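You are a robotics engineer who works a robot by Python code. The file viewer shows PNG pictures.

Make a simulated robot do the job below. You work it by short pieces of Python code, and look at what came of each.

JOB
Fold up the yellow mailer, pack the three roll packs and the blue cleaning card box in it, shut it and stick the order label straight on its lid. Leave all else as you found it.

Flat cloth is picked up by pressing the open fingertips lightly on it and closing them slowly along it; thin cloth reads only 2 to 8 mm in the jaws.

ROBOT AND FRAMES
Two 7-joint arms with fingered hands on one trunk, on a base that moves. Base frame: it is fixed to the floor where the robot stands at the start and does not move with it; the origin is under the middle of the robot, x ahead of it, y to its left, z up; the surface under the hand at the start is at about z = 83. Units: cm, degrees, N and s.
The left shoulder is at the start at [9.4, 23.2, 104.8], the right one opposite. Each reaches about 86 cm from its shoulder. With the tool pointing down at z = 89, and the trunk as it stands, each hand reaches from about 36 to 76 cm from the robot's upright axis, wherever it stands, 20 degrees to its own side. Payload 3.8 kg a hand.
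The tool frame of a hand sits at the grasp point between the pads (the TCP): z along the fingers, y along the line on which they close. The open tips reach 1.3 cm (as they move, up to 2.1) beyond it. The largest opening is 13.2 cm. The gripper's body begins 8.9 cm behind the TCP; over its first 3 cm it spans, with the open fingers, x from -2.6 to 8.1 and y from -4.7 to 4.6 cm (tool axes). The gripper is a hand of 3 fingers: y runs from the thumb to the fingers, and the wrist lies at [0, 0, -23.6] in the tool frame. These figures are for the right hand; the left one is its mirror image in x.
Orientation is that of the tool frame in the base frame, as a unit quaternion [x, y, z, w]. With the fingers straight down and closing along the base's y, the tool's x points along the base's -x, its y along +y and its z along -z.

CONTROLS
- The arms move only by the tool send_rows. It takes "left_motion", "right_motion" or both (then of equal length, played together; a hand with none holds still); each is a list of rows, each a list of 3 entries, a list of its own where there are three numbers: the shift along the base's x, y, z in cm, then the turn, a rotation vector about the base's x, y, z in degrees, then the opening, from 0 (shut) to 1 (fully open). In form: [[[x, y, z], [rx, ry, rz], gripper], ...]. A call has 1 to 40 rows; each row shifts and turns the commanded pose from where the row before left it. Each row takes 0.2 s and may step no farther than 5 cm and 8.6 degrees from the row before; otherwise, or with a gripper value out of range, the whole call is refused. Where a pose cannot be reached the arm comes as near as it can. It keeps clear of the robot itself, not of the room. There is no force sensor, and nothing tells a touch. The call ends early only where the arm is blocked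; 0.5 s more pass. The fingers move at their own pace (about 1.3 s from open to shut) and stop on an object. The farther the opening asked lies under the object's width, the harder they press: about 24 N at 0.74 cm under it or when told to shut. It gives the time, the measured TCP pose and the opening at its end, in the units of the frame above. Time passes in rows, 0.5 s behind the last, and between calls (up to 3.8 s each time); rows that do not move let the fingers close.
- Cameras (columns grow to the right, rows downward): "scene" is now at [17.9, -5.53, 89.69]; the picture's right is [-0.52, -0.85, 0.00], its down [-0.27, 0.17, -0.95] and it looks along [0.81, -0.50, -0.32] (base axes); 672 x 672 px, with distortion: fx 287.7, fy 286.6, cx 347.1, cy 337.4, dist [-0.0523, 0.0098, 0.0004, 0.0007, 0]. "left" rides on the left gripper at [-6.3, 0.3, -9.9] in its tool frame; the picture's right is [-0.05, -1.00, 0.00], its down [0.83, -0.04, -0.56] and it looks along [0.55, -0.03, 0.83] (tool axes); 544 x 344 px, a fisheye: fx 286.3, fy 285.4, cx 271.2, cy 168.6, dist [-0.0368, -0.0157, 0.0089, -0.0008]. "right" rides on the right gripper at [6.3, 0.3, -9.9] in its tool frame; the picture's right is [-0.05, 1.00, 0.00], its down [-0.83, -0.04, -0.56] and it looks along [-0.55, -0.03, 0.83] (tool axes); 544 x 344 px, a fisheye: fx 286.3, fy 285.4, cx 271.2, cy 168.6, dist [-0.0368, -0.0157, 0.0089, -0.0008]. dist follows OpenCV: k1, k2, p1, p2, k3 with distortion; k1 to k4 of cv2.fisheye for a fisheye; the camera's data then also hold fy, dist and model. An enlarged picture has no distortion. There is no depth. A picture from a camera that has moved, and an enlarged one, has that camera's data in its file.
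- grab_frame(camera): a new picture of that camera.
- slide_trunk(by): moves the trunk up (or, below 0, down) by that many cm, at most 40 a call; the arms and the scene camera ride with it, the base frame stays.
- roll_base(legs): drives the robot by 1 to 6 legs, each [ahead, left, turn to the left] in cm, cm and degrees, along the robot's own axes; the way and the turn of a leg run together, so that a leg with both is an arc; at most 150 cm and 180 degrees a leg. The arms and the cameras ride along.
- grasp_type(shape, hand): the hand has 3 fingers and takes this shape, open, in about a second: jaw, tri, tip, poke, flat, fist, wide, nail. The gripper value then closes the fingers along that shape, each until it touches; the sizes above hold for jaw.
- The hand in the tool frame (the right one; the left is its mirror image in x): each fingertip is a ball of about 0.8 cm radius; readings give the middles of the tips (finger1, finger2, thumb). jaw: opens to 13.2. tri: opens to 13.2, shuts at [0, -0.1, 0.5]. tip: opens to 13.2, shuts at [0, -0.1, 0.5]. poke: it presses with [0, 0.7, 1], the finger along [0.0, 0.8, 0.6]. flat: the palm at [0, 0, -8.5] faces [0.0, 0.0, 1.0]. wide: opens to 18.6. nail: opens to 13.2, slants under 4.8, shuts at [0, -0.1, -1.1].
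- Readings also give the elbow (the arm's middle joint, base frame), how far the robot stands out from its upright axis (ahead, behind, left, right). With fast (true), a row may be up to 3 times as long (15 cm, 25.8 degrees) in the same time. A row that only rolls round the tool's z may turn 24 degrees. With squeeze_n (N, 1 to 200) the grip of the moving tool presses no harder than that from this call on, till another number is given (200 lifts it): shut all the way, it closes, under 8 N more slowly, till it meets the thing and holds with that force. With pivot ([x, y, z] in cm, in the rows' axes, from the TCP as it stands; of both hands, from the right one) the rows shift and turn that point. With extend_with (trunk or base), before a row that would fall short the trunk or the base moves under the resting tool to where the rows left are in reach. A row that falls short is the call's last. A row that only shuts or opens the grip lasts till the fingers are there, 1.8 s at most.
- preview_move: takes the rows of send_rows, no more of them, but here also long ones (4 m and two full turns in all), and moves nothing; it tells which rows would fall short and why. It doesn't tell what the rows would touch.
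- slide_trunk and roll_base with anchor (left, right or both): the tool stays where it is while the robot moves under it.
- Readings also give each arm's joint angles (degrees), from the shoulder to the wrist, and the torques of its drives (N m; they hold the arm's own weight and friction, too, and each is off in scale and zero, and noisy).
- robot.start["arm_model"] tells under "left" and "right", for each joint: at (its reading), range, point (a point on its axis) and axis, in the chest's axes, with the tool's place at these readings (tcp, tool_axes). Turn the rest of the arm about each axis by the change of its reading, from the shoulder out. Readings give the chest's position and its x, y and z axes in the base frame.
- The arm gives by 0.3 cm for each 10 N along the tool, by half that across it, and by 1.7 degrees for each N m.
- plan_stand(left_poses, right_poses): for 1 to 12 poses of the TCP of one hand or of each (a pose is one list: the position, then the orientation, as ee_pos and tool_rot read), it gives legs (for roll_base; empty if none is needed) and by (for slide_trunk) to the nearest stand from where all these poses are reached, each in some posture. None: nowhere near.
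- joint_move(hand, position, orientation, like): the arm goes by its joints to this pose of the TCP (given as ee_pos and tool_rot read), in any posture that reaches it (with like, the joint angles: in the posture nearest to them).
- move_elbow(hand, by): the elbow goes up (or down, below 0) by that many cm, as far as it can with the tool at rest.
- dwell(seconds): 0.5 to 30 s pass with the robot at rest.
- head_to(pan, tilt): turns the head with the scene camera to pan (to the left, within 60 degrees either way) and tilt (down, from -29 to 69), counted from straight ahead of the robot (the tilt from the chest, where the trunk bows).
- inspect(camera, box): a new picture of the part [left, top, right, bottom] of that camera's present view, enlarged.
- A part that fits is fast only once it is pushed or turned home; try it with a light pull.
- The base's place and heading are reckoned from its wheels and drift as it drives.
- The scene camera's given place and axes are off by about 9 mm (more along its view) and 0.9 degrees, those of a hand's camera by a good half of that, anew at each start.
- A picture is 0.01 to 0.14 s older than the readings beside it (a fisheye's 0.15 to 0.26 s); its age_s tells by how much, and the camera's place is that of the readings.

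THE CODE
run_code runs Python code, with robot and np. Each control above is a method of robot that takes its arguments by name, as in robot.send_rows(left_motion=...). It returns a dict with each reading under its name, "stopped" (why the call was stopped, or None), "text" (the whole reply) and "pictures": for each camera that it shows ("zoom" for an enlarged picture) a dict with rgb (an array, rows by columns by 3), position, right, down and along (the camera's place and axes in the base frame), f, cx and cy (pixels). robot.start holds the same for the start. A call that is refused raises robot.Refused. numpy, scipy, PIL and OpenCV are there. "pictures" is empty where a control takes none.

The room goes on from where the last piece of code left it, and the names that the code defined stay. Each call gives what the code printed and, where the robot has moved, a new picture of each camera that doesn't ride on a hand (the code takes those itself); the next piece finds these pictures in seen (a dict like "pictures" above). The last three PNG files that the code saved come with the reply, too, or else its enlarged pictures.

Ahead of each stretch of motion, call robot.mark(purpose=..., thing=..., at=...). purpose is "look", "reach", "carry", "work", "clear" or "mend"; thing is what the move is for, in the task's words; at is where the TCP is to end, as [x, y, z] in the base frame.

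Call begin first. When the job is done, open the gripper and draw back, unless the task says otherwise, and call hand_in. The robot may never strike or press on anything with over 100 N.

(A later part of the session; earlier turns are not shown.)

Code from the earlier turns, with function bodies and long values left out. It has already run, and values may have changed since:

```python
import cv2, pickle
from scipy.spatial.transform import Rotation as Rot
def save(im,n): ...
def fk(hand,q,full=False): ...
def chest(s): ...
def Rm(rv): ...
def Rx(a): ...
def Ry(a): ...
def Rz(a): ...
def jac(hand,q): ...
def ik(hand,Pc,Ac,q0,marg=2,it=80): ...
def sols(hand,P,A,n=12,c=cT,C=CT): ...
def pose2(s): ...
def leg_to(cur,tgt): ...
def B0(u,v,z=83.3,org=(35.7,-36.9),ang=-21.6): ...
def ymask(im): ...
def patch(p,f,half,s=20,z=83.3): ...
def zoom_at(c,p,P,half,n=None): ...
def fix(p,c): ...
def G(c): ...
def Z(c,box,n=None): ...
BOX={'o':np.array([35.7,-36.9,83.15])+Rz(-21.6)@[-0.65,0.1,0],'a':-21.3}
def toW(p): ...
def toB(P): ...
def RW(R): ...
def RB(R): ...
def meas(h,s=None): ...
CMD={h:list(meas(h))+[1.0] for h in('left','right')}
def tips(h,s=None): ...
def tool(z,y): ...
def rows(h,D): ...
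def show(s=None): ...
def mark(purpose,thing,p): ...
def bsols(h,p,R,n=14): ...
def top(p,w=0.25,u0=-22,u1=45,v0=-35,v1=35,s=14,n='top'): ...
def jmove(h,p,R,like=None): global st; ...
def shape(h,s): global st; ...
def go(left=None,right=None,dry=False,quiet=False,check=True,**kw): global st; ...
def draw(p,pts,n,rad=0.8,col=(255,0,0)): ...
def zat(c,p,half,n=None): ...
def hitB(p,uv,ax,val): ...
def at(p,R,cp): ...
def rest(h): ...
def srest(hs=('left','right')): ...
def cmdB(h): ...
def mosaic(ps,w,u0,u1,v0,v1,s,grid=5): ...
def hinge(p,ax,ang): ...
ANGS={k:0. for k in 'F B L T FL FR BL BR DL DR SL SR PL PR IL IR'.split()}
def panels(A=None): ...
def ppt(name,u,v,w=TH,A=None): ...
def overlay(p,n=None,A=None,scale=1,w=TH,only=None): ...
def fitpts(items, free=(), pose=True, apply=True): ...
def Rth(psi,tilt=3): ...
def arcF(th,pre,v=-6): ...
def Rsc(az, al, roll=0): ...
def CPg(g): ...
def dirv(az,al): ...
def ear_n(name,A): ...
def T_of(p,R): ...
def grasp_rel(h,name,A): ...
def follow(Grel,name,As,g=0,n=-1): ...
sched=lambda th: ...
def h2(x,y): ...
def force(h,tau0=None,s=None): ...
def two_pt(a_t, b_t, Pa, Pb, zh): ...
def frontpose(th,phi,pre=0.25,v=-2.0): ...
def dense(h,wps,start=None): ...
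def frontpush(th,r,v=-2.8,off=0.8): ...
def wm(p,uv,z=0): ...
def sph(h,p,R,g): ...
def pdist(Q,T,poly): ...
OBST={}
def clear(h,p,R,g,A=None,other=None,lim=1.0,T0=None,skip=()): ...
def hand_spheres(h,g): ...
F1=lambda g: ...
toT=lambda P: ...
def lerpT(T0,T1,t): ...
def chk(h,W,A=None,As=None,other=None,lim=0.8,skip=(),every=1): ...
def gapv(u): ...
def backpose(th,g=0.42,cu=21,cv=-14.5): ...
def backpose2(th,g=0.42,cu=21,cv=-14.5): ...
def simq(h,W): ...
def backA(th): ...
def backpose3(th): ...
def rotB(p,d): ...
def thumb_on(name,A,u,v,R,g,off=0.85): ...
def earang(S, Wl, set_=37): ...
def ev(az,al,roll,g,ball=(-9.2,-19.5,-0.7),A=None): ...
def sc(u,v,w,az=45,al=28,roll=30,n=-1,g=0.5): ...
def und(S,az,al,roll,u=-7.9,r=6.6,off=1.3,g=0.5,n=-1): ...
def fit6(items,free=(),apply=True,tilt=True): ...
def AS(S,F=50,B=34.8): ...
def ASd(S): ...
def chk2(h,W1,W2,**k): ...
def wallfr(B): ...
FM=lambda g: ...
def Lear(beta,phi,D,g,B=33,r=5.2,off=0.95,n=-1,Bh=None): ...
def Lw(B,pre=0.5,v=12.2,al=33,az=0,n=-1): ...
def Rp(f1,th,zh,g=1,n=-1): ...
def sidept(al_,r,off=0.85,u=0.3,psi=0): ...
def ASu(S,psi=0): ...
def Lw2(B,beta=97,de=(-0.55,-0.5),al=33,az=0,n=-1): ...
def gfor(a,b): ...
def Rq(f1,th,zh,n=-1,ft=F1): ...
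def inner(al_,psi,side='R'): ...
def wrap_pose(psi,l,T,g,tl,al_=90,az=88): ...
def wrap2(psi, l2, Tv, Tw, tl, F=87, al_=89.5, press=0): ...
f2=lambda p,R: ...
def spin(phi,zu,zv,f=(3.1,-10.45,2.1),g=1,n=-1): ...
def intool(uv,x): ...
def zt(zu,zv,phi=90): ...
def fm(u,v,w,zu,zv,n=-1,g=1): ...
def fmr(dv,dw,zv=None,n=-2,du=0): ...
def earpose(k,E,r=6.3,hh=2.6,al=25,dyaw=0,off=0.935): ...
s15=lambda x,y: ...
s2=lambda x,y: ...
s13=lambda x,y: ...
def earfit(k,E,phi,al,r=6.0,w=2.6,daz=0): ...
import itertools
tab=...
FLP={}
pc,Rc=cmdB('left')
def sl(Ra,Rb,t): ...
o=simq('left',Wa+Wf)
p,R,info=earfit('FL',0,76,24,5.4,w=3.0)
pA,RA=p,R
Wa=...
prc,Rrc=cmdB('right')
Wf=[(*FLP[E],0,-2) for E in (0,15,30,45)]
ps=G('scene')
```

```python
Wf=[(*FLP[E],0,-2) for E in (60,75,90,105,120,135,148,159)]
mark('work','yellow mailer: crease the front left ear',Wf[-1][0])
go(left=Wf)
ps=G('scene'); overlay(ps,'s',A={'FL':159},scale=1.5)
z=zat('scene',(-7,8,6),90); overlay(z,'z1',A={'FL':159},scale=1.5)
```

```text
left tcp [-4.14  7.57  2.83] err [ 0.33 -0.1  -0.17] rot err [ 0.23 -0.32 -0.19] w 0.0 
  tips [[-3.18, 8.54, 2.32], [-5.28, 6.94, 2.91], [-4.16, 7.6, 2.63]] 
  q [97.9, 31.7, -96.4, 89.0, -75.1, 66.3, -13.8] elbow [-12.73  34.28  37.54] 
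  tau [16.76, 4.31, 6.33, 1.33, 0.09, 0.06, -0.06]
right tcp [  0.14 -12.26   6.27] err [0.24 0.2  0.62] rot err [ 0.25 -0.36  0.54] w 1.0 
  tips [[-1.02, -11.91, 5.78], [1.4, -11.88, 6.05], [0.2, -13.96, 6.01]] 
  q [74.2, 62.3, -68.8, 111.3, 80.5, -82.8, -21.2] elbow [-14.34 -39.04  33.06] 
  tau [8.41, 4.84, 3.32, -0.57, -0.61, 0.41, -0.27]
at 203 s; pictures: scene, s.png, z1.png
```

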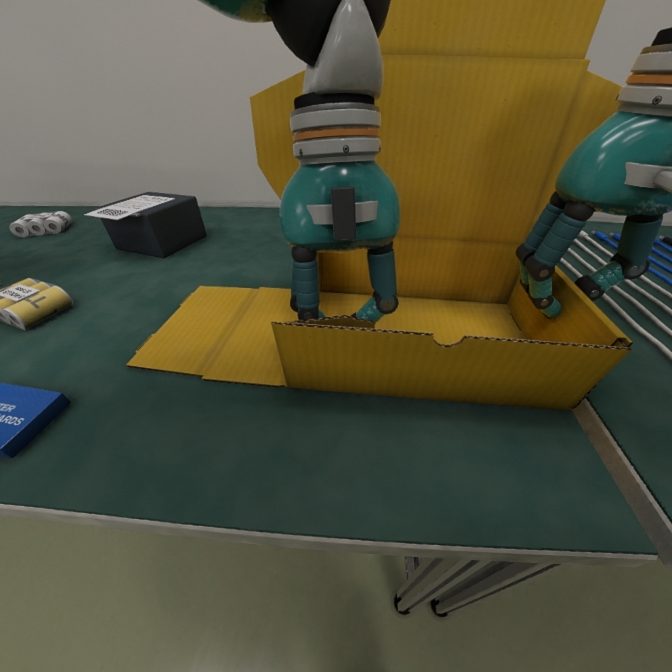

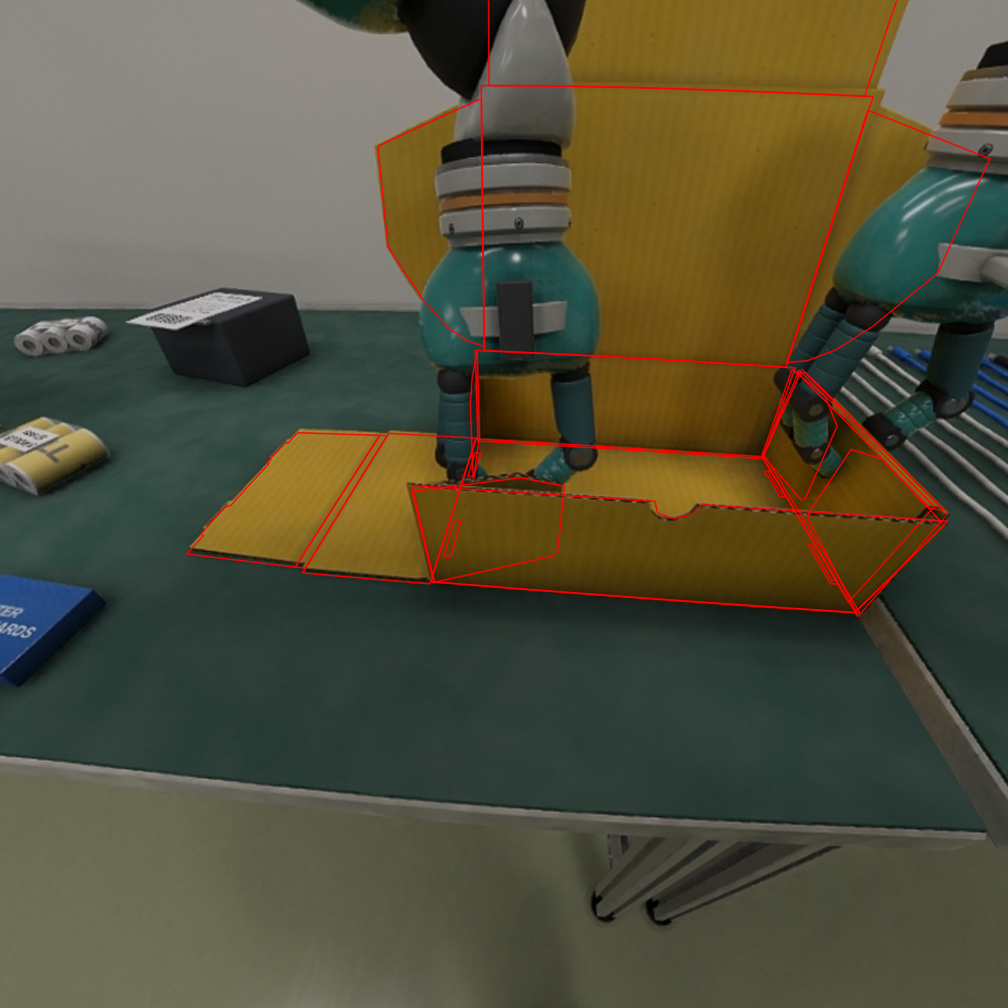

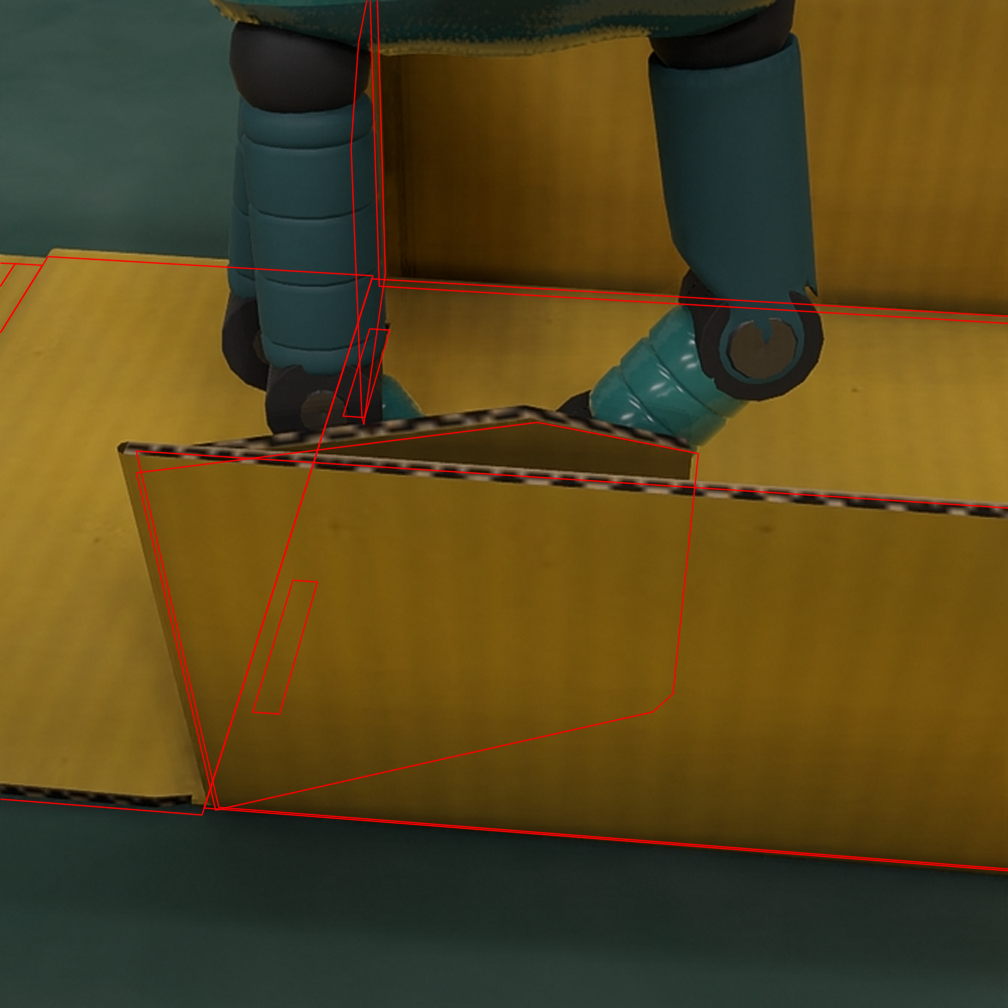

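```python
BOX['a']-=0.25; BOX['o']=toW((0.06,0,0))
for k,(c,a_,hs) in OBST.items(): print(k,toB(c).round(1),round(a_-BOX['a']),hs)
def Lr(al,rho,az=-90):
    # left hand pointing to -v, rho=0: y=+u (finger1 on top), rho=90: thumb on top
    z=dirv(az,al); y0=np.array([np.cos(np.radians(az+90)),np.sin(np.radians(az+90)),0]); R=tool(z,y0)
    return R@Rz(-rho)
print(Lr(60,90).round(2), Lr(0.01,90).round(2))
gL=0.33
S,nm=hand_spheres('left',gL)
for a,b in zip(nm,S):
    if a[:2] not in('f2',): print(a,b.round(1),end='; ')
```

```text
printer [23.9 45.8  3.6] -13 [5.4 6.2 3.7]
pack1 [ 0.7 49.7  1.4] -19 [3.2 4.3 1.5]
blue [-15.   37.3   0.9] -4 [2.9 4.7 0.9]
hoses [ 17.7 -47.3   0.5] 2 [30.  19.5  0.7]
[[-1.    0.    0.  ]
 [ 0.    0.5  -0.87]
 [-0.   -0.87 -0.5 ]] [[-1.  0.  0.]
 [ 0.  1. -0.]
 [-0. -0. -1.]]
f1tip [-1.2  3.   0.5  0.8]; f1d [-1.2  3.5 -0.3  0.8]; f1d [-1.2  4.1 -1.4  0.9]; f1m [-1.2  4.5 -2.3  0.9]; f1m [-1.2  4.8 -3.4  1. ]; f1m [-1.2  5.1 -4.5  1. ]; f1p [-1.2  4.7 -5.4  1. ]; f1p [-1.2  4.3 -6.7  1. ]; f1p [-1.2  3.9 -8.   1.1]; f1p [-1.2  3.6 -9.3  1.1]; thtip [-0.  -3.1  0.4  0.8]; thd [-0.  -3.6 -0.4  0.9]; thd [-0.  -4.  -1.6  1. ]; thm [-0.  -4.6 -2.5  1. ]; thm [-0.  -4.9 -3.5  1. ]; thm [-0.  -5.3 -4.5  1.1]; thp [-0.  -4.8 -5.5  1.1]; thp [-0.  -4.3 -6.7  1.1]; thp [-0.  -3.8 -8.   1.2]; thp [-0.  -3.4 -9.3  1.2]; body [ -0.   -2.  -11.5   2.8]; body [ -0.    0.  -11.5   2.8]; body [ -0.    2.  -11.5   2.8]; body [ -0.   -1.  -13.5   3. ]; body [ -0.    1.  -13.5   3. ]; cuff [ -0.    0.  -16.5   3.6]; cuff [ -0.    0.  -20.    3.6]; wrist [ -0.    0.  -23.6   4.3]; blk [  4.    0.  -10.8   1.3]; blk [  4.    0.  -13.2   1.3]; cam [ -6.3  -0.7 -10.3   1.3]; cam [ -7.2  -0.7 -11.8   1.3]; cam [ -6.3   1.2 -10.3   1.3]; cam [ -7.2   1.2 -11.8   1.3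]; cam [ -3.5   0.  -12.    0.7]; cam [ -5.5   0.  -11.5   0.7]; cam [ -4.    0.  -14.5   0.4]; cam [ -5.8   0.  -14.2   0.4]; cam [ -7.5   0.  -14.    0.4];
at 203 s; pictures: none, as the robot has not moved
```

```python
F1L=lambda g:[-1.2,0.8+6.6*g,0.9]
def Lp(v,w,al,rho,u=0.8,g=gL,n=-1,az=-90):
    # the fingers' contact: finger1 at rho=0, blending to the middle of both at rho=90
    R=Lr(al,rho,az); cp=np.array([-1.2*np.cos(np.radians(rho)),0.8+6.6*g,0.8]); return (at((u,v,w),R,cp),R,g,n)
Wb=[(*FLP[E],0,-2) for E in (148,135,120,105,90)]
pre=Lp(33.0,3.4,63,0,n=-3)
Wb+=[((-3.3,17.5,3.6),sl(FLP[90][1],pre[1],0.2),0.0,-2),((-2.5,23,4.3),sl(FLP[90][1],pre[1],0.55),0.2,-2),((-2.2,29,3.6),sl(FLP[90][1],pre[1],0.85),gL,-2),(pre[0],pre[1],gL,-2)]
ANGS['FL']=90
D=dense('left',Wb); print(len(D))
for i,(P,R,g) in enumerate(D):
    c=clear('left',toB(P),RB(R),g,lim=0.8,skip=('FL',) if i<13 else ())
    if c: print(i,toB(P).round(1),c)
go(left=Wb,dry=True)
Wup=[Lp(26.5,3.4,63,0,n=-3),Lp(25,6.0,72,0,n=-3),Lp(21.5,6.2,76,0,n=-2),Lp(18,6.2,78,10,n=-2),Lp(16,6.3,81,35,n=-3),Lp(14.7,6.5,80,62,n=-3),Lp(14.0,6.6,75,90,u=0,n=-3)]
s=CMD['left']; 
o=simq('left',Wb+Wup)
for q,el,e in o[::3]: print(q.round(0),el.round(0),np.round(e,2))
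print(robot.preview_move(left_motion=rows('left',dense('left',[(FLP[120][0],FLP[120][1],0,-1),(FLP[90][0],FLP[90][1],0,-1),pre]+Wup))[:40])['text'])
```

```text
22
10 [-3.4 13.8  3. ] {'SL': ('f2tip', 0.76)}
11 [-3.4 14.2  3. ] {'SL': ('f2tip', 0.69)}
12 [-3.5 14.6  3. ] {'SL': ('f2tip', 0.63)}
21 [-2.2 34.3  2.7] {'table': ('f2tip', 0.6), 'pack1': ('blk', -0.1)}
22 rows; left hand would fall short: row 22 (row 22: joint 7 at its end (1 is at the shoulder); short by 2.6 cm and 4.0 degrees; another posture of the arm reaches the last pose; with extend_with the robot looks for a place from which the rows are in reach)
left fingertips at the last pose, as now bent (base frame): [[44.5, -12.5, 86.6], [44.0, -10.9, 84.6], [44.2, -11.6, 85.7]]
[ 95.  35. -94.  89. -72.  65. -19.] [-13.  36.  37.] 0.0
[ 84.  46. -86.  90. -65.  58. -37.] [-17.  43.  33.] 0.01
[ 74.  50. -78.  90. -60.  57. -65.] [-19.  47.  30.] 0.01
[ 69.  52. -73.  90. -60.  58. -88.] [-21.  48.  28.] 0.0
[ 66.  59. -72. 101. -70.  47. -96.] [-24.  51.  28.] 0.0
[  56.   63.  -62.   98.  -60.   49. -126.] [-28.  54.  27.] 0.01
[  46.   64.  -51.   86.  -48.   61. -164.] [-31.  55.  25.] 0.01
[  32.   28.   17.   71.  -96.  112. -171.] [-32.  44.  10.] 2.91
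[  31.   29.    6.   77.  -90.  102. -171.] [-32.  43.  10.] 0.61
[  32.   22.   14.   75.  -90.  108. -171.] [-31.  40.   9.] 0.39
[  31.   15.   14.   77.  -90.  105. -165.] [-31.  37.   7.] 0.0
[  31.   12.   13.   80.  -90.  103. -141.] [-31.  35.   7.] 0.0
[  32.   10.   12.   81.  -91.  102. -117.] [-31.  34.   7.] 0.0
[ 34.  10.  11.  83. -92. 101. -94.] [-30.  33.   7.] 0.0
[ 36.  10.  10.  83. -95. 101. -71.] [-29.  33.   8.] 0.0
left hand would fall short: row 17 (row 17: joint 7 at its end (1 is at the shoulder); short by 1.8 cm and 5.0 degrees; another posture of the arm reaches the last pose; with extend_with the robot looks for a place from which the rows are in reach)
left fingertips at the last pose, as now bent (base frame): [[38.1, -31.2, 91.9], [35.9, -30.3, 93.1], [37.0, -30.7, 92.6]]
at 203 s; pictures: scene
```

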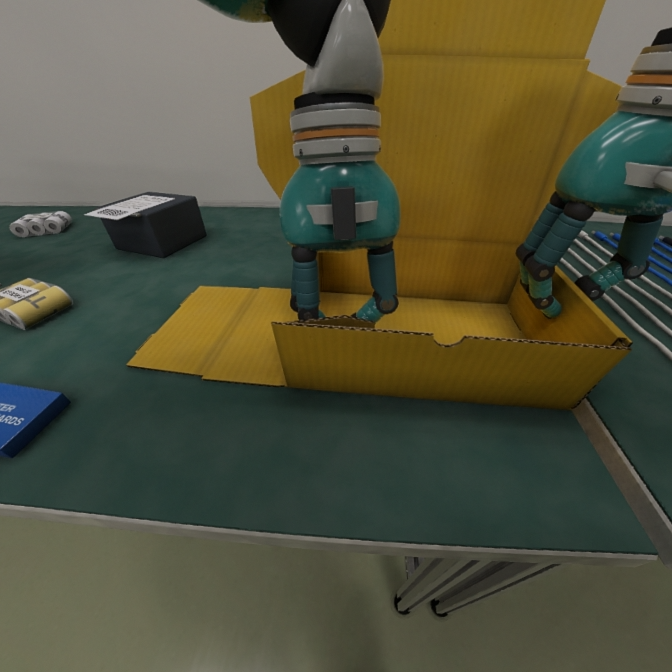

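```python
THL=lambda g:np.array([0,-0.9-6.6*g,0.7])
def Lt(P,al,rho,az,g=gL,n=-1):
    R=Lr(al,rho,az); return (at(P,R,THL(g)),R,g,n)
def AL(S,psi): return dict(SL=S,PL=psi*0.54,IL=psi*0.46)
def Lw(S,psi,l,al,rho,az,u,n=-2):
    return Lt(ppt('IL',u,21.95+l,-0.85,AL(S,psi)),al,rho,az,n=n)
pre=Lt((-2.5,32.3,3.9),62,14,-68)
Wb=[(*FLP[E],0,-2) for E in (148,135,120,105,90)]
Wb+=[((-3.3,17.5,3.6),sl(FLP[90][1],pre[1],0.2),0.0,-1),((-2.2,22,4.2),sl(FLP[90][1],pre[1],0.5),0.2,-2),((-1,29,3.8),sl(FLP[90][1],pre[1],0.8),gL,-2),(pre[0],pre[1],gL,-2)]
ins=Lt((-2.5,26.6,3.9),62,14,-68,n=-3)
st_=[(17,10,4.5,68,15,-68,-2.5),(30,17,4.2,76,22,-70,-2.3),(45,25,4.0,81,38,-75,-1.8),(60,28,3.8,85,55,-81,-1.2),(75,28,3.7,82,73,-86,-0.6),(89,30,3.7,70,90,-90,0)]
Wup=[Lw(*x) for x in st_]
print('pre',pre[0].round(1),clear('left',*pre[:3],lim=1.5))
for x,w in zip(st_,Wup): print(x[:2],w[0].round(1),clear('left',*w[:3],AL(*x[:2]),lim=1.5))
o=simq('left',Wb+[ins]+Wup)
for q,el,e in o[::3]: print(q.round(0),el.round(0),np.round(e,2))
go(left=Wb+[ins]+Wup,dry=True)
```

```text
pre [-0.1 34.3  3.6] {'table': ('f2tip', 0.87)}
(17, 10) [-0.1 28.   3.5] {'table': ('f2tip', 0.73), 'IL': ('thm', -0.72)}
(30, 17) [ 0.1 26.1  6.2] {'IL': ('thtip', 0.15)}
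(45, 25) [ 0.3 23.1  8.2] {'IL': ('thtip', 0.25)}
(60, 28) [ 0.4 19.6  9.3] {'PL': ('f1tip', 1.49), 'IL': ('thtip', 0.29)}
(75, 28) [ 0.2 16.4  9.8] {'SL': ('f1tip', 0.52), 'PL': ('f1tip', 0.62), 'IL': ('thtip', 0.3)}
(89, 30) [ 0.  13.7 10.1] {'FL': ('f2tip', 0.55), 'BL': ('f1tip', 1.41), 'SL': ('f1tip', 0.23), 'PL': ('f1tip', 0.82), 'IL': ('thtip', 0.3)}
[ 95.  35. -94.  89. -72.  65. -19.] [-13.  36.  37.] 0.0
[ 84.  46. -86.  90. -65.  58. -37.] [-17.  43.  33.] 0.01
[ 74.  50. -78.  90. -60.  57. -65.] [-19.  47.  30.] 0.01
[ 69.  52. -73.  90. -60.  58. -88.] [-21.  48.  28.] 0.0
[ 66.  59. -72. 101. -70.  47. -96.] [-24.  51.  28.] 0.0
[  52.   69.  -60.  103.  -60.   41. -124.] [-30.  56.  28.] 0.01
[  36.   70.  -44.   89.  -43.   48. -158.] [-36.  57.  25.] 0.01
[  35.   68.  -43.   90.  -43.   47. -162.] [-36.  57.  24.] 0.0
[  32.   64.  -41.   90.  -40.   46. -165.] [-36.  56.  21.] 0.0
[  33.   60.  -40.   87.  -31.   51. -157.] [-35.  54.  20.] 0.0
[  39.   56.  -45.   84.  -25.   55. -142.] [-31.  53.  20.] 0.0
[  46.   55.  -52.   83.  -23.   56. -125.] [-29.  52.  21.] 0.0
[  57.   57.  -63.   87.  -26.   51. -102.] [-26.  51.  25.] 0.0
38 rows; every row is in reach
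at 203 s; pictures: scene
```

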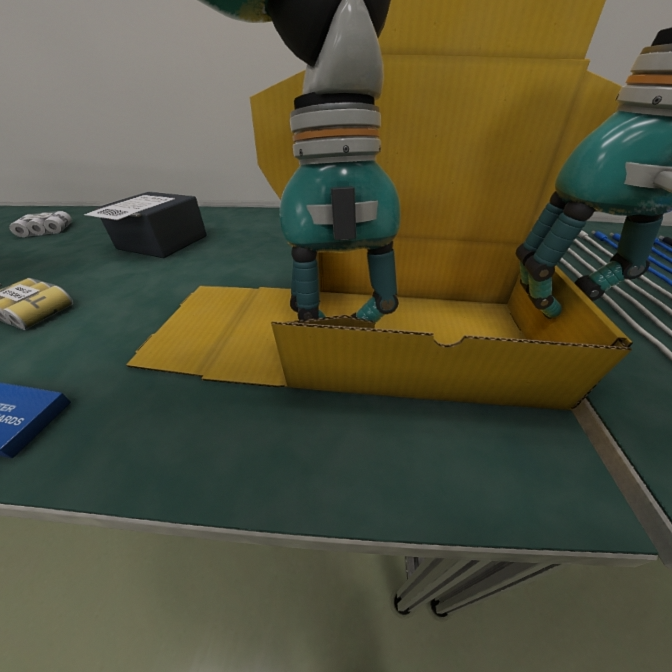

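```python
pre=Lt((-2.5,32.3,3.65),62,14,-68)
Wb=[(*FLP[E],0,-2) for E in (148,135,120,105,90)]
Wb+=[((-3.3,17.5,3.6),sl(FLP[90][1],pre[1],0.2),0.0,-2),((-2.2,22,4.2),sl(FLP[90][1],pre[1],0.5),0.2,-2),((-1,29,3.8),sl(FLP[90][1],pre[1],0.8),gL,-2),(pre[0],pre[1],gL,-2)]
mark('reach','yellow mailer: left side panel edge',pre[0])
go(left=Wb,quiet=True)
ps=G('scene'); overlay(ps,'s0',scale=1.5)
pR0,RR0=cmdB('right'); piv=np.array([0,-13.15,0])
def Rtip(a,dv=0,n=-1): return (piv+Rx(a)@(pR0-piv)+[0,dv,0],Rx(a)@RR0,0,n)
mark('work','yellow mailer: tip it to lift the left side panel edge',Rtip(10)[0])
go(right=[Rtip(10,n=-5)])
ps=G('scene'); overlay(ps,'s',scale=1.5)
```

```text
left tcp [-0.01 34.48  3.11] err [ 0.08  0.16 -0.21] rot err [-0.27 -0.23  0.08] w 4.39 
  tips [[3.07, 35.09, 3.3], [2.23, 35.91, 1.26], [-2.46, 32.68, 3.62]] 
  q [32.3, 67.5, -39.5, 82.8, -40.6, 53.4, -166.8] elbow [-36.08  56.31  23.37] 
  tau [11.02, 10.86, 6.22, 3.24, 0.48, -0.02, -0.04]
right tcp [  0.09 -13.03   6.14] err [0.2  0.43 0.46] rot err [ 0.19 -0.49  0.65] w 1.01 
  tips [[-1.09, -12.48, 5.76], [1.31, -12.53, 5.86], [0.17, -14.5, 5.57]] 
  q [68.3, 68.6, -64.6, 112.2, 84.9, -73.2, -28.1] elbow [-16.99 -42.31  33.13] 
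  tau [8.16, 6.5, 3.42, -0.43, -0.53, -0.08, -0.21]
at 209 s; pictures: scene, s0.png, s.png
```

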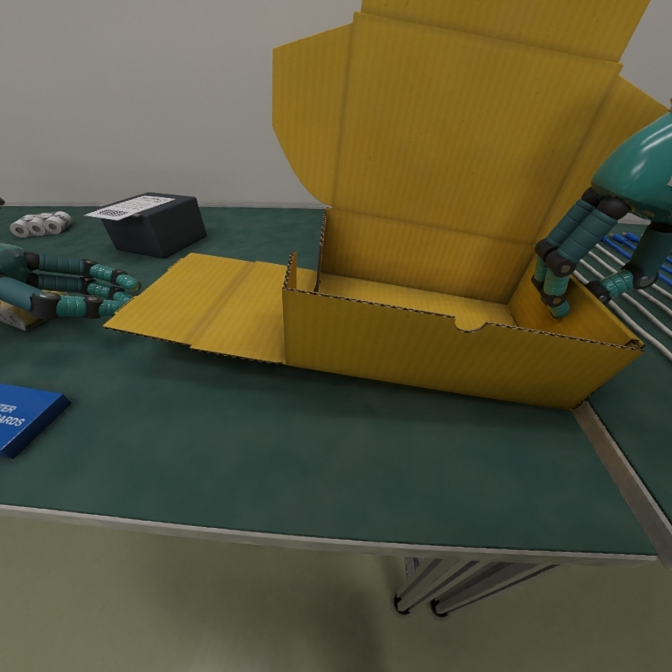

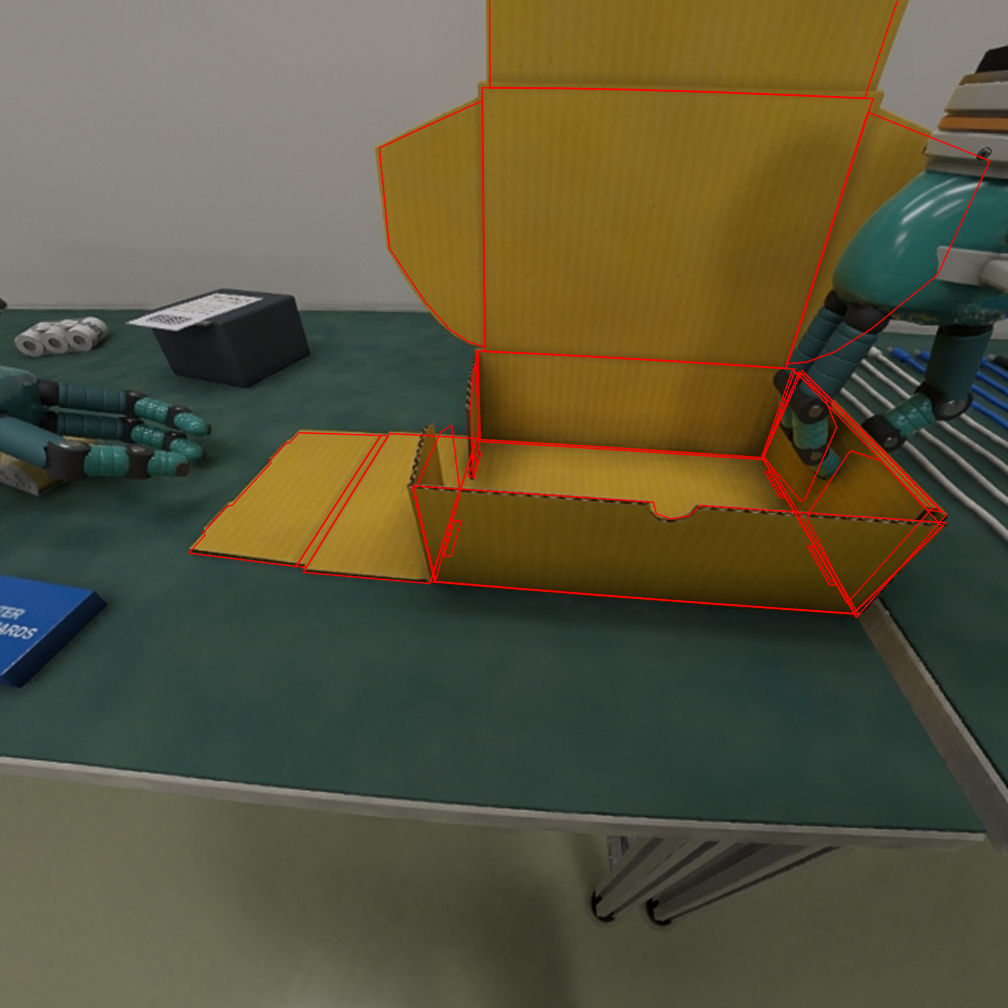

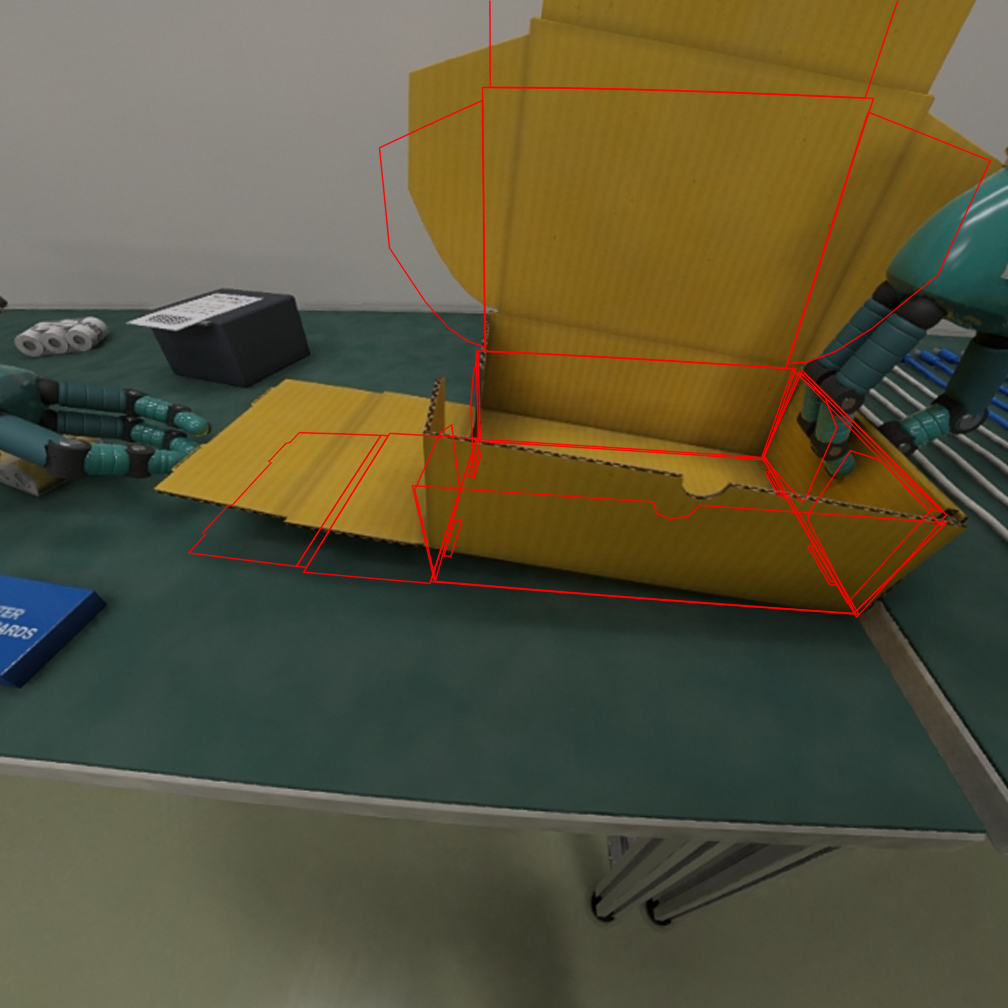

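```python
items=[(ps,s15(156,489),'IL',-7.85,29.85),(ps,s15(281,380),'IL',7.85,29.85),(ps,s15(285,521),'SL',-8.57,21.25),(ps,s15(857,612),'base',-8.5,-13,0.05),(ps,s15(966,523),'F',-16.5,-13,0),(ps,s15(425,433),'F',-16.5,13,0),(ps,s15(444,378),'FL',-14.75,20.8,0.135),(ps,s15(762,457),'base',8.15,-12.1)]
ANGS['FL']=83; fit6(items,free=['FL'],apply=False)
pl=G('left'); save(cv2.resize(pl['rgb'],None,fx=2,fy=2,interpolation=cv2.INTER_CUBIC),'l')
```

```text
d pose [ 0.19 -0.12  0.1 ] lift,roll,pitch [1.64 6.9  0.11] {'FL': 81.9} 
 res [0.14 0.33 0.11 0.07 0.2  0.09 0.1  0.47]
at 209 s; pictures: l.png
```

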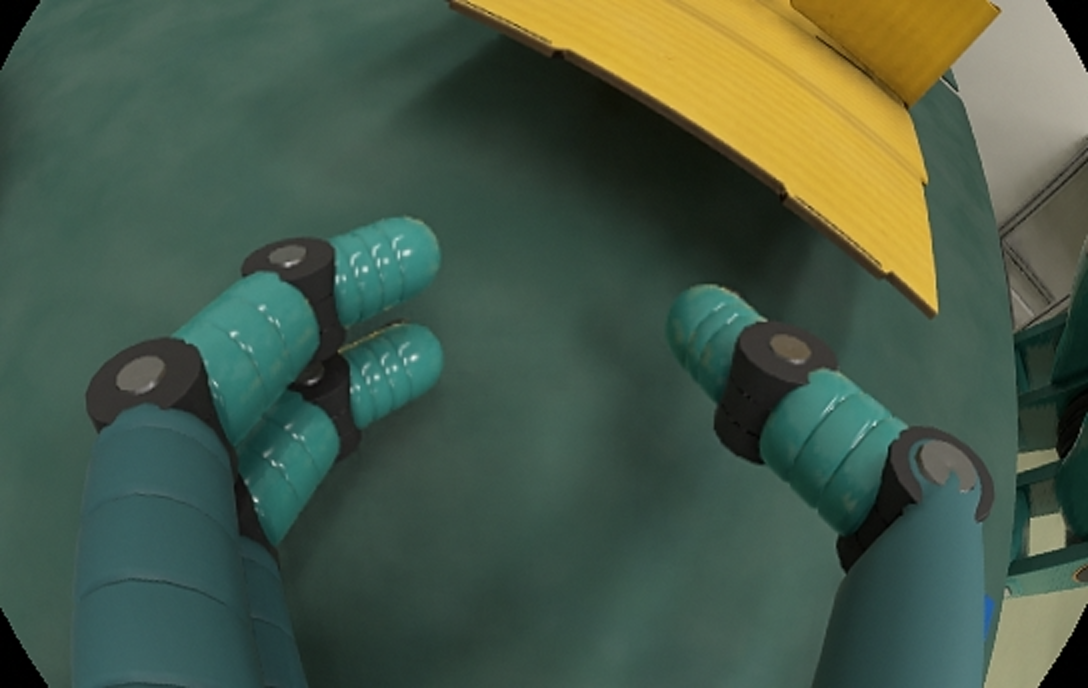

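```python
ins=Lt((-2.5,26.8,3.7),66,14,-68,n=-3)
print(clear('left',*ins[:3],T0=np.block([[Rx(9.6),(piv-Rx(9.6)@piv)[:,None]],[np.zeros((1,3)),np.ones((1,1))]]),lim=1))
mark('reach','yellow mailer: under the left side panel',ins[0])
go(left=[(*Lt((-2.5,30.8,3.65),63,14,-68)[:3],-2),ins],right=[Rtip(13,n=-2)])
pl=G('left'); save(cv2.resize(pl['rgb'],None,fx=2,fy=2,interpolation=cv2.INTER_CUBIC),'l')
z=zat('scene',(-3,27,5),70,'z1')
```

```text
{'table': ('f2tip', 0.58), 'IL': ('thm', 0.05)}
left tcp [ 0.05 28.92  3.27] err [ 0.13  0.12 -0.03] rot err [-0.09 -0.15 -0.01] w 4.39 
  tips [[3.12, 29.53, 3.5], [2.33, 30.23, 1.39], [-2.43, 27.15, 3.83]] 
  q [30.8, 63.1, -38.2, 88.9, -44.2, 47.3, -163.1] elbow [-36.06  55.17  21.25] 
  tau [10.37, 9.0, 6.34, 3.48, 0.48, 0.01, -0.11]
right tcp [  0.11 -13.5    6.28] err [0.22 0.25 0.62] rot err [-0.05 -0.65  0.53] w 1.01 
  tips [[-1.07, -12.93, 5.93], [1.33, -12.99, 6.03], [0.19, -14.94, 5.64]] 
  q [66.4, 70.7, -63.2, 112.5, 86.6, -70.2, -30.7] elbow [-17.82 -43.13  32.74] 
  tau [8.08, 6.55, 3.62, -0.69, -0.55, -0.19, -0.19]
at 210 s; pictures: scene, l.png, z1.png
```

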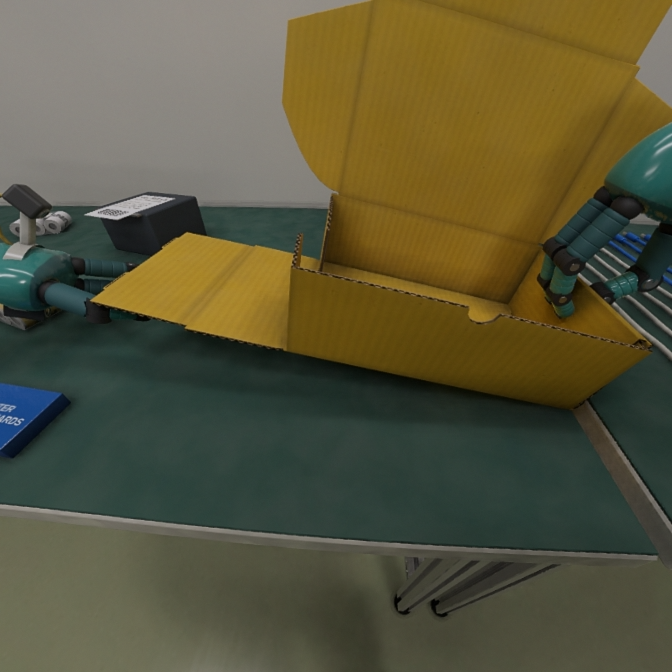

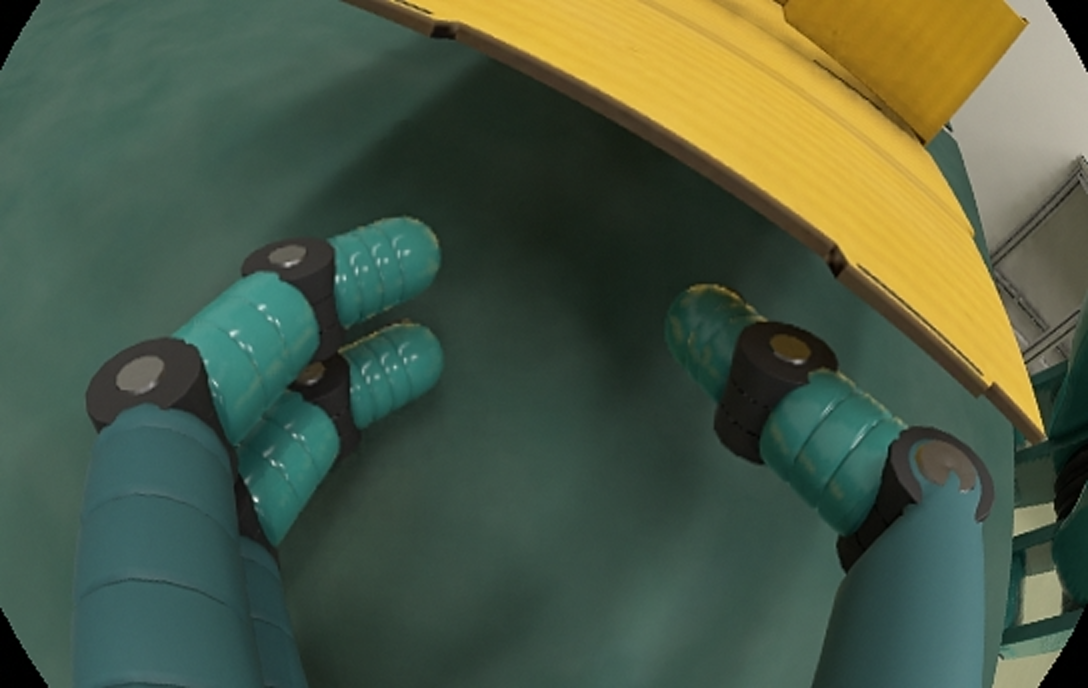

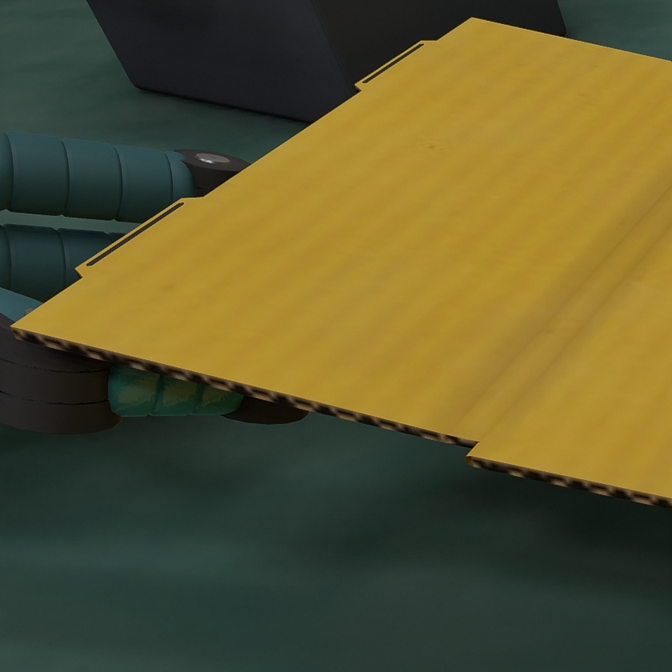

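```python
def Lw(S,psi,l,al,rho,az,u,n=-2,off=0.6):
    return Lt(ppt('IL',u,21.95+l,-off,AL(S,psi)),al,rho,az,n=n)
w1=Lt((-2.5,25.2,5.0),74,17,-68,n=-2); w2=Lw(30,17,4.0,77,22,-70,-2.3,n=-4)
mark('work','yellow mailer: raise the left side wall',w2[0])
go(left=[w1,w2],right=[Rtip(12,n=-1),Rtip(0,dv=0.55,n=-5)])
ps=G('scene'); overlay(ps,'s',A=AL(30,17),scale=1.5)
z=zat('scene',(-3,22,5),100); overlay(z,'z1',A=AL(30,17),scale=1.5)
```

```text
left tcp [ 0.4  25.86  6.04] err [ 0.34  0.04 -0.12] rot err [-0.07  0.07  0.06] w 4.31 
  tips [[3.48, 26.52, 5.94], [2.55, 26.72, 3.79], [-2.0, 24.25, 7.13]] 
  q [27.7, 56.0, -31.2, 87.1, -40.3, 52.1, -159.9] elbow [-36.34  53.45  17.82] 
  tau [10.83, 9.0, 6.78, 5.24, 0.95, 0.21, -0.07]
right tcp [  0.2  -12.1    6.05] err [ 0.31 -0.19  0.4 ] rot err [-0.45 -0.41  0.53] w 0.93 
  tips [[-0.96, -11.8, 5.59], [1.41, -11.9, 5.79], [0.21, -13.89, 5.7]] 
  q [74.0, 61.3, -68.7, 110.9, 80.0, -83.6, -20.7] elbow [-13.6  -39.05  32.79] 
  tau [9.87, 1.56, 4.45, 1.33, 0.3, 1.54, -0.19]
at 213 s; pictures: scene, s.png, z1.png
```

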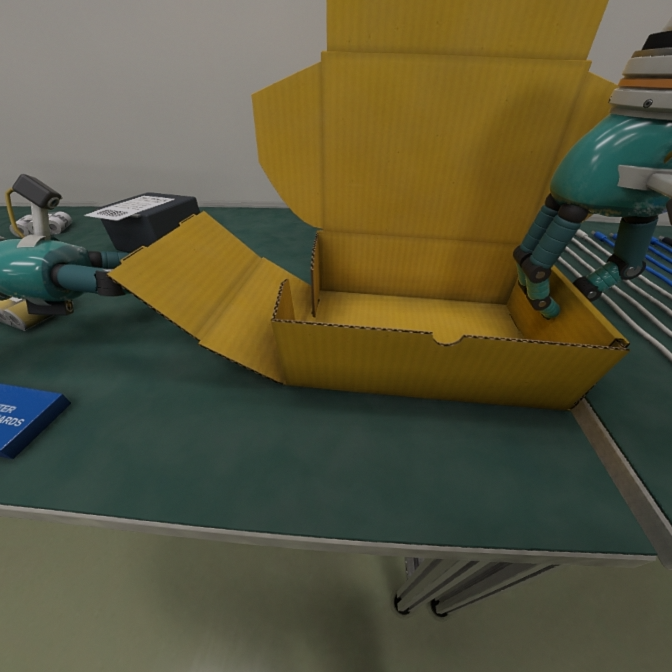

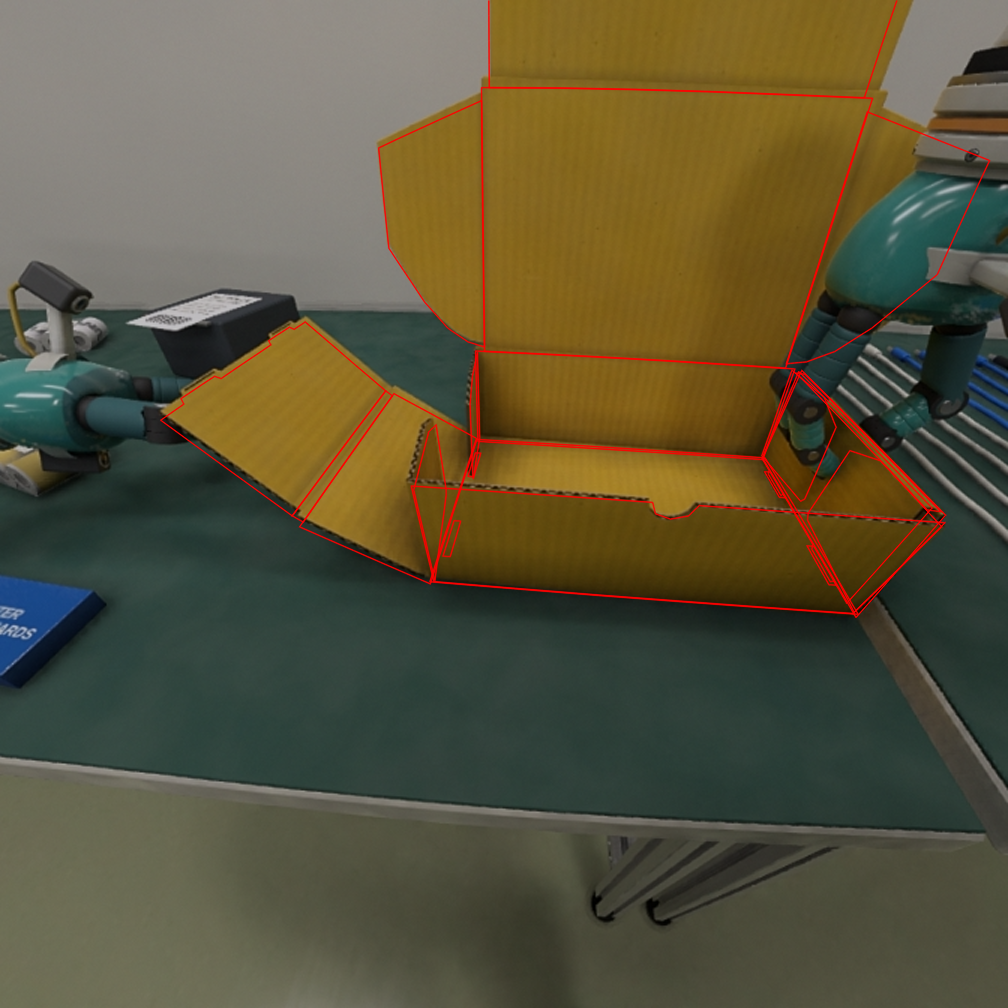

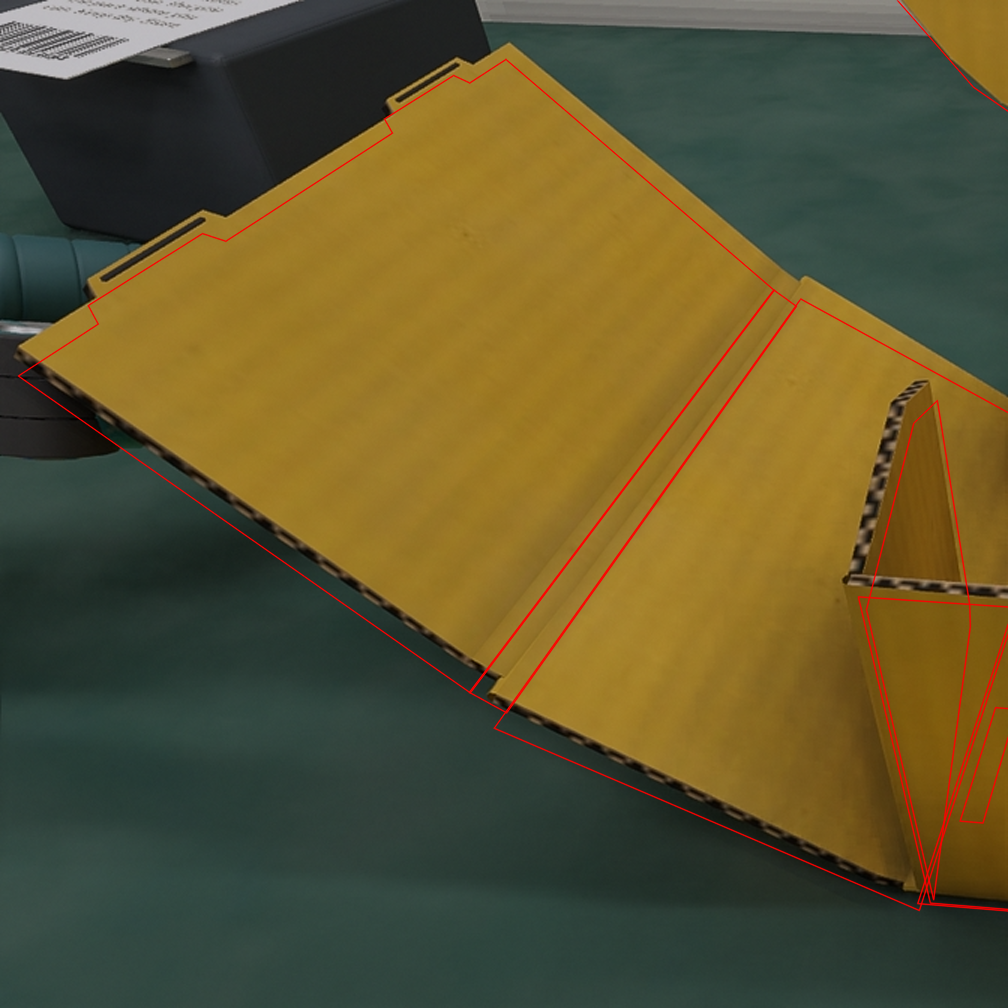

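```python
st_=[(45,25,4.0,81,38,-75,-1.8),(60,28,3.8,85,55,-81,-1.2),(75,28,3.7,82,73,-86,-0.6)]
Wup=[Lw(*x,n=-3) for x in st_]
mark('work','yellow mailer: raise the left side wall',Wup[-1][0])
p_,R_,_,_=Rtip(0,dv=0.6)
go(left=Wup,right=[(p_+[0,0,-0.2],R_,0,-2)])
ps=G('scene'); overlay(ps,'s',A=AL(75,28),scale=1.5)
z=zat('scene',(-3,16,7),110); overlay(z,'z1',A=AL(75,28),scale=1.5)
```

```text
left tcp [ 0.5  16.26  9.55] err [ 0.28  0.08 -0.21] rot err [-0.12  0.16  0.3 ] w 4.35 
  tips [[2.46, 16.31, 7.08], [0.23, 16.25, 6.33], [-0.26, 15.38, 12.41]] 
  q [45.3, 51.6, -48.4, 81.8, -29.4, 57.6, -114.4] elbow [-27.93  50.29  19.84] 
  tau [14.12, 6.66, 5.75, 4.58, 0.52, -0.02, 0.0]
right tcp [  0.2  -12.12   6.06] err [ 0.3  -0.25  0.61] rot err [-0.45 -0.41  0.66] w 0.93 
  tips [[-0.97, -11.82, 5.6], [1.41, -11.91, 5.8], [0.21, -13.9, 5.71]] 
  q [75.1, 61.5, -70.0, 110.9, 80.3, -82.9, -20.5] elbow [-13.88 -38.4   33.53] 
  tau [8.01, 1.43, 3.0, 0.62, 0.48, 1.61, -0.28]
at 215 s; pictures: scene, s.png, z1.png
```

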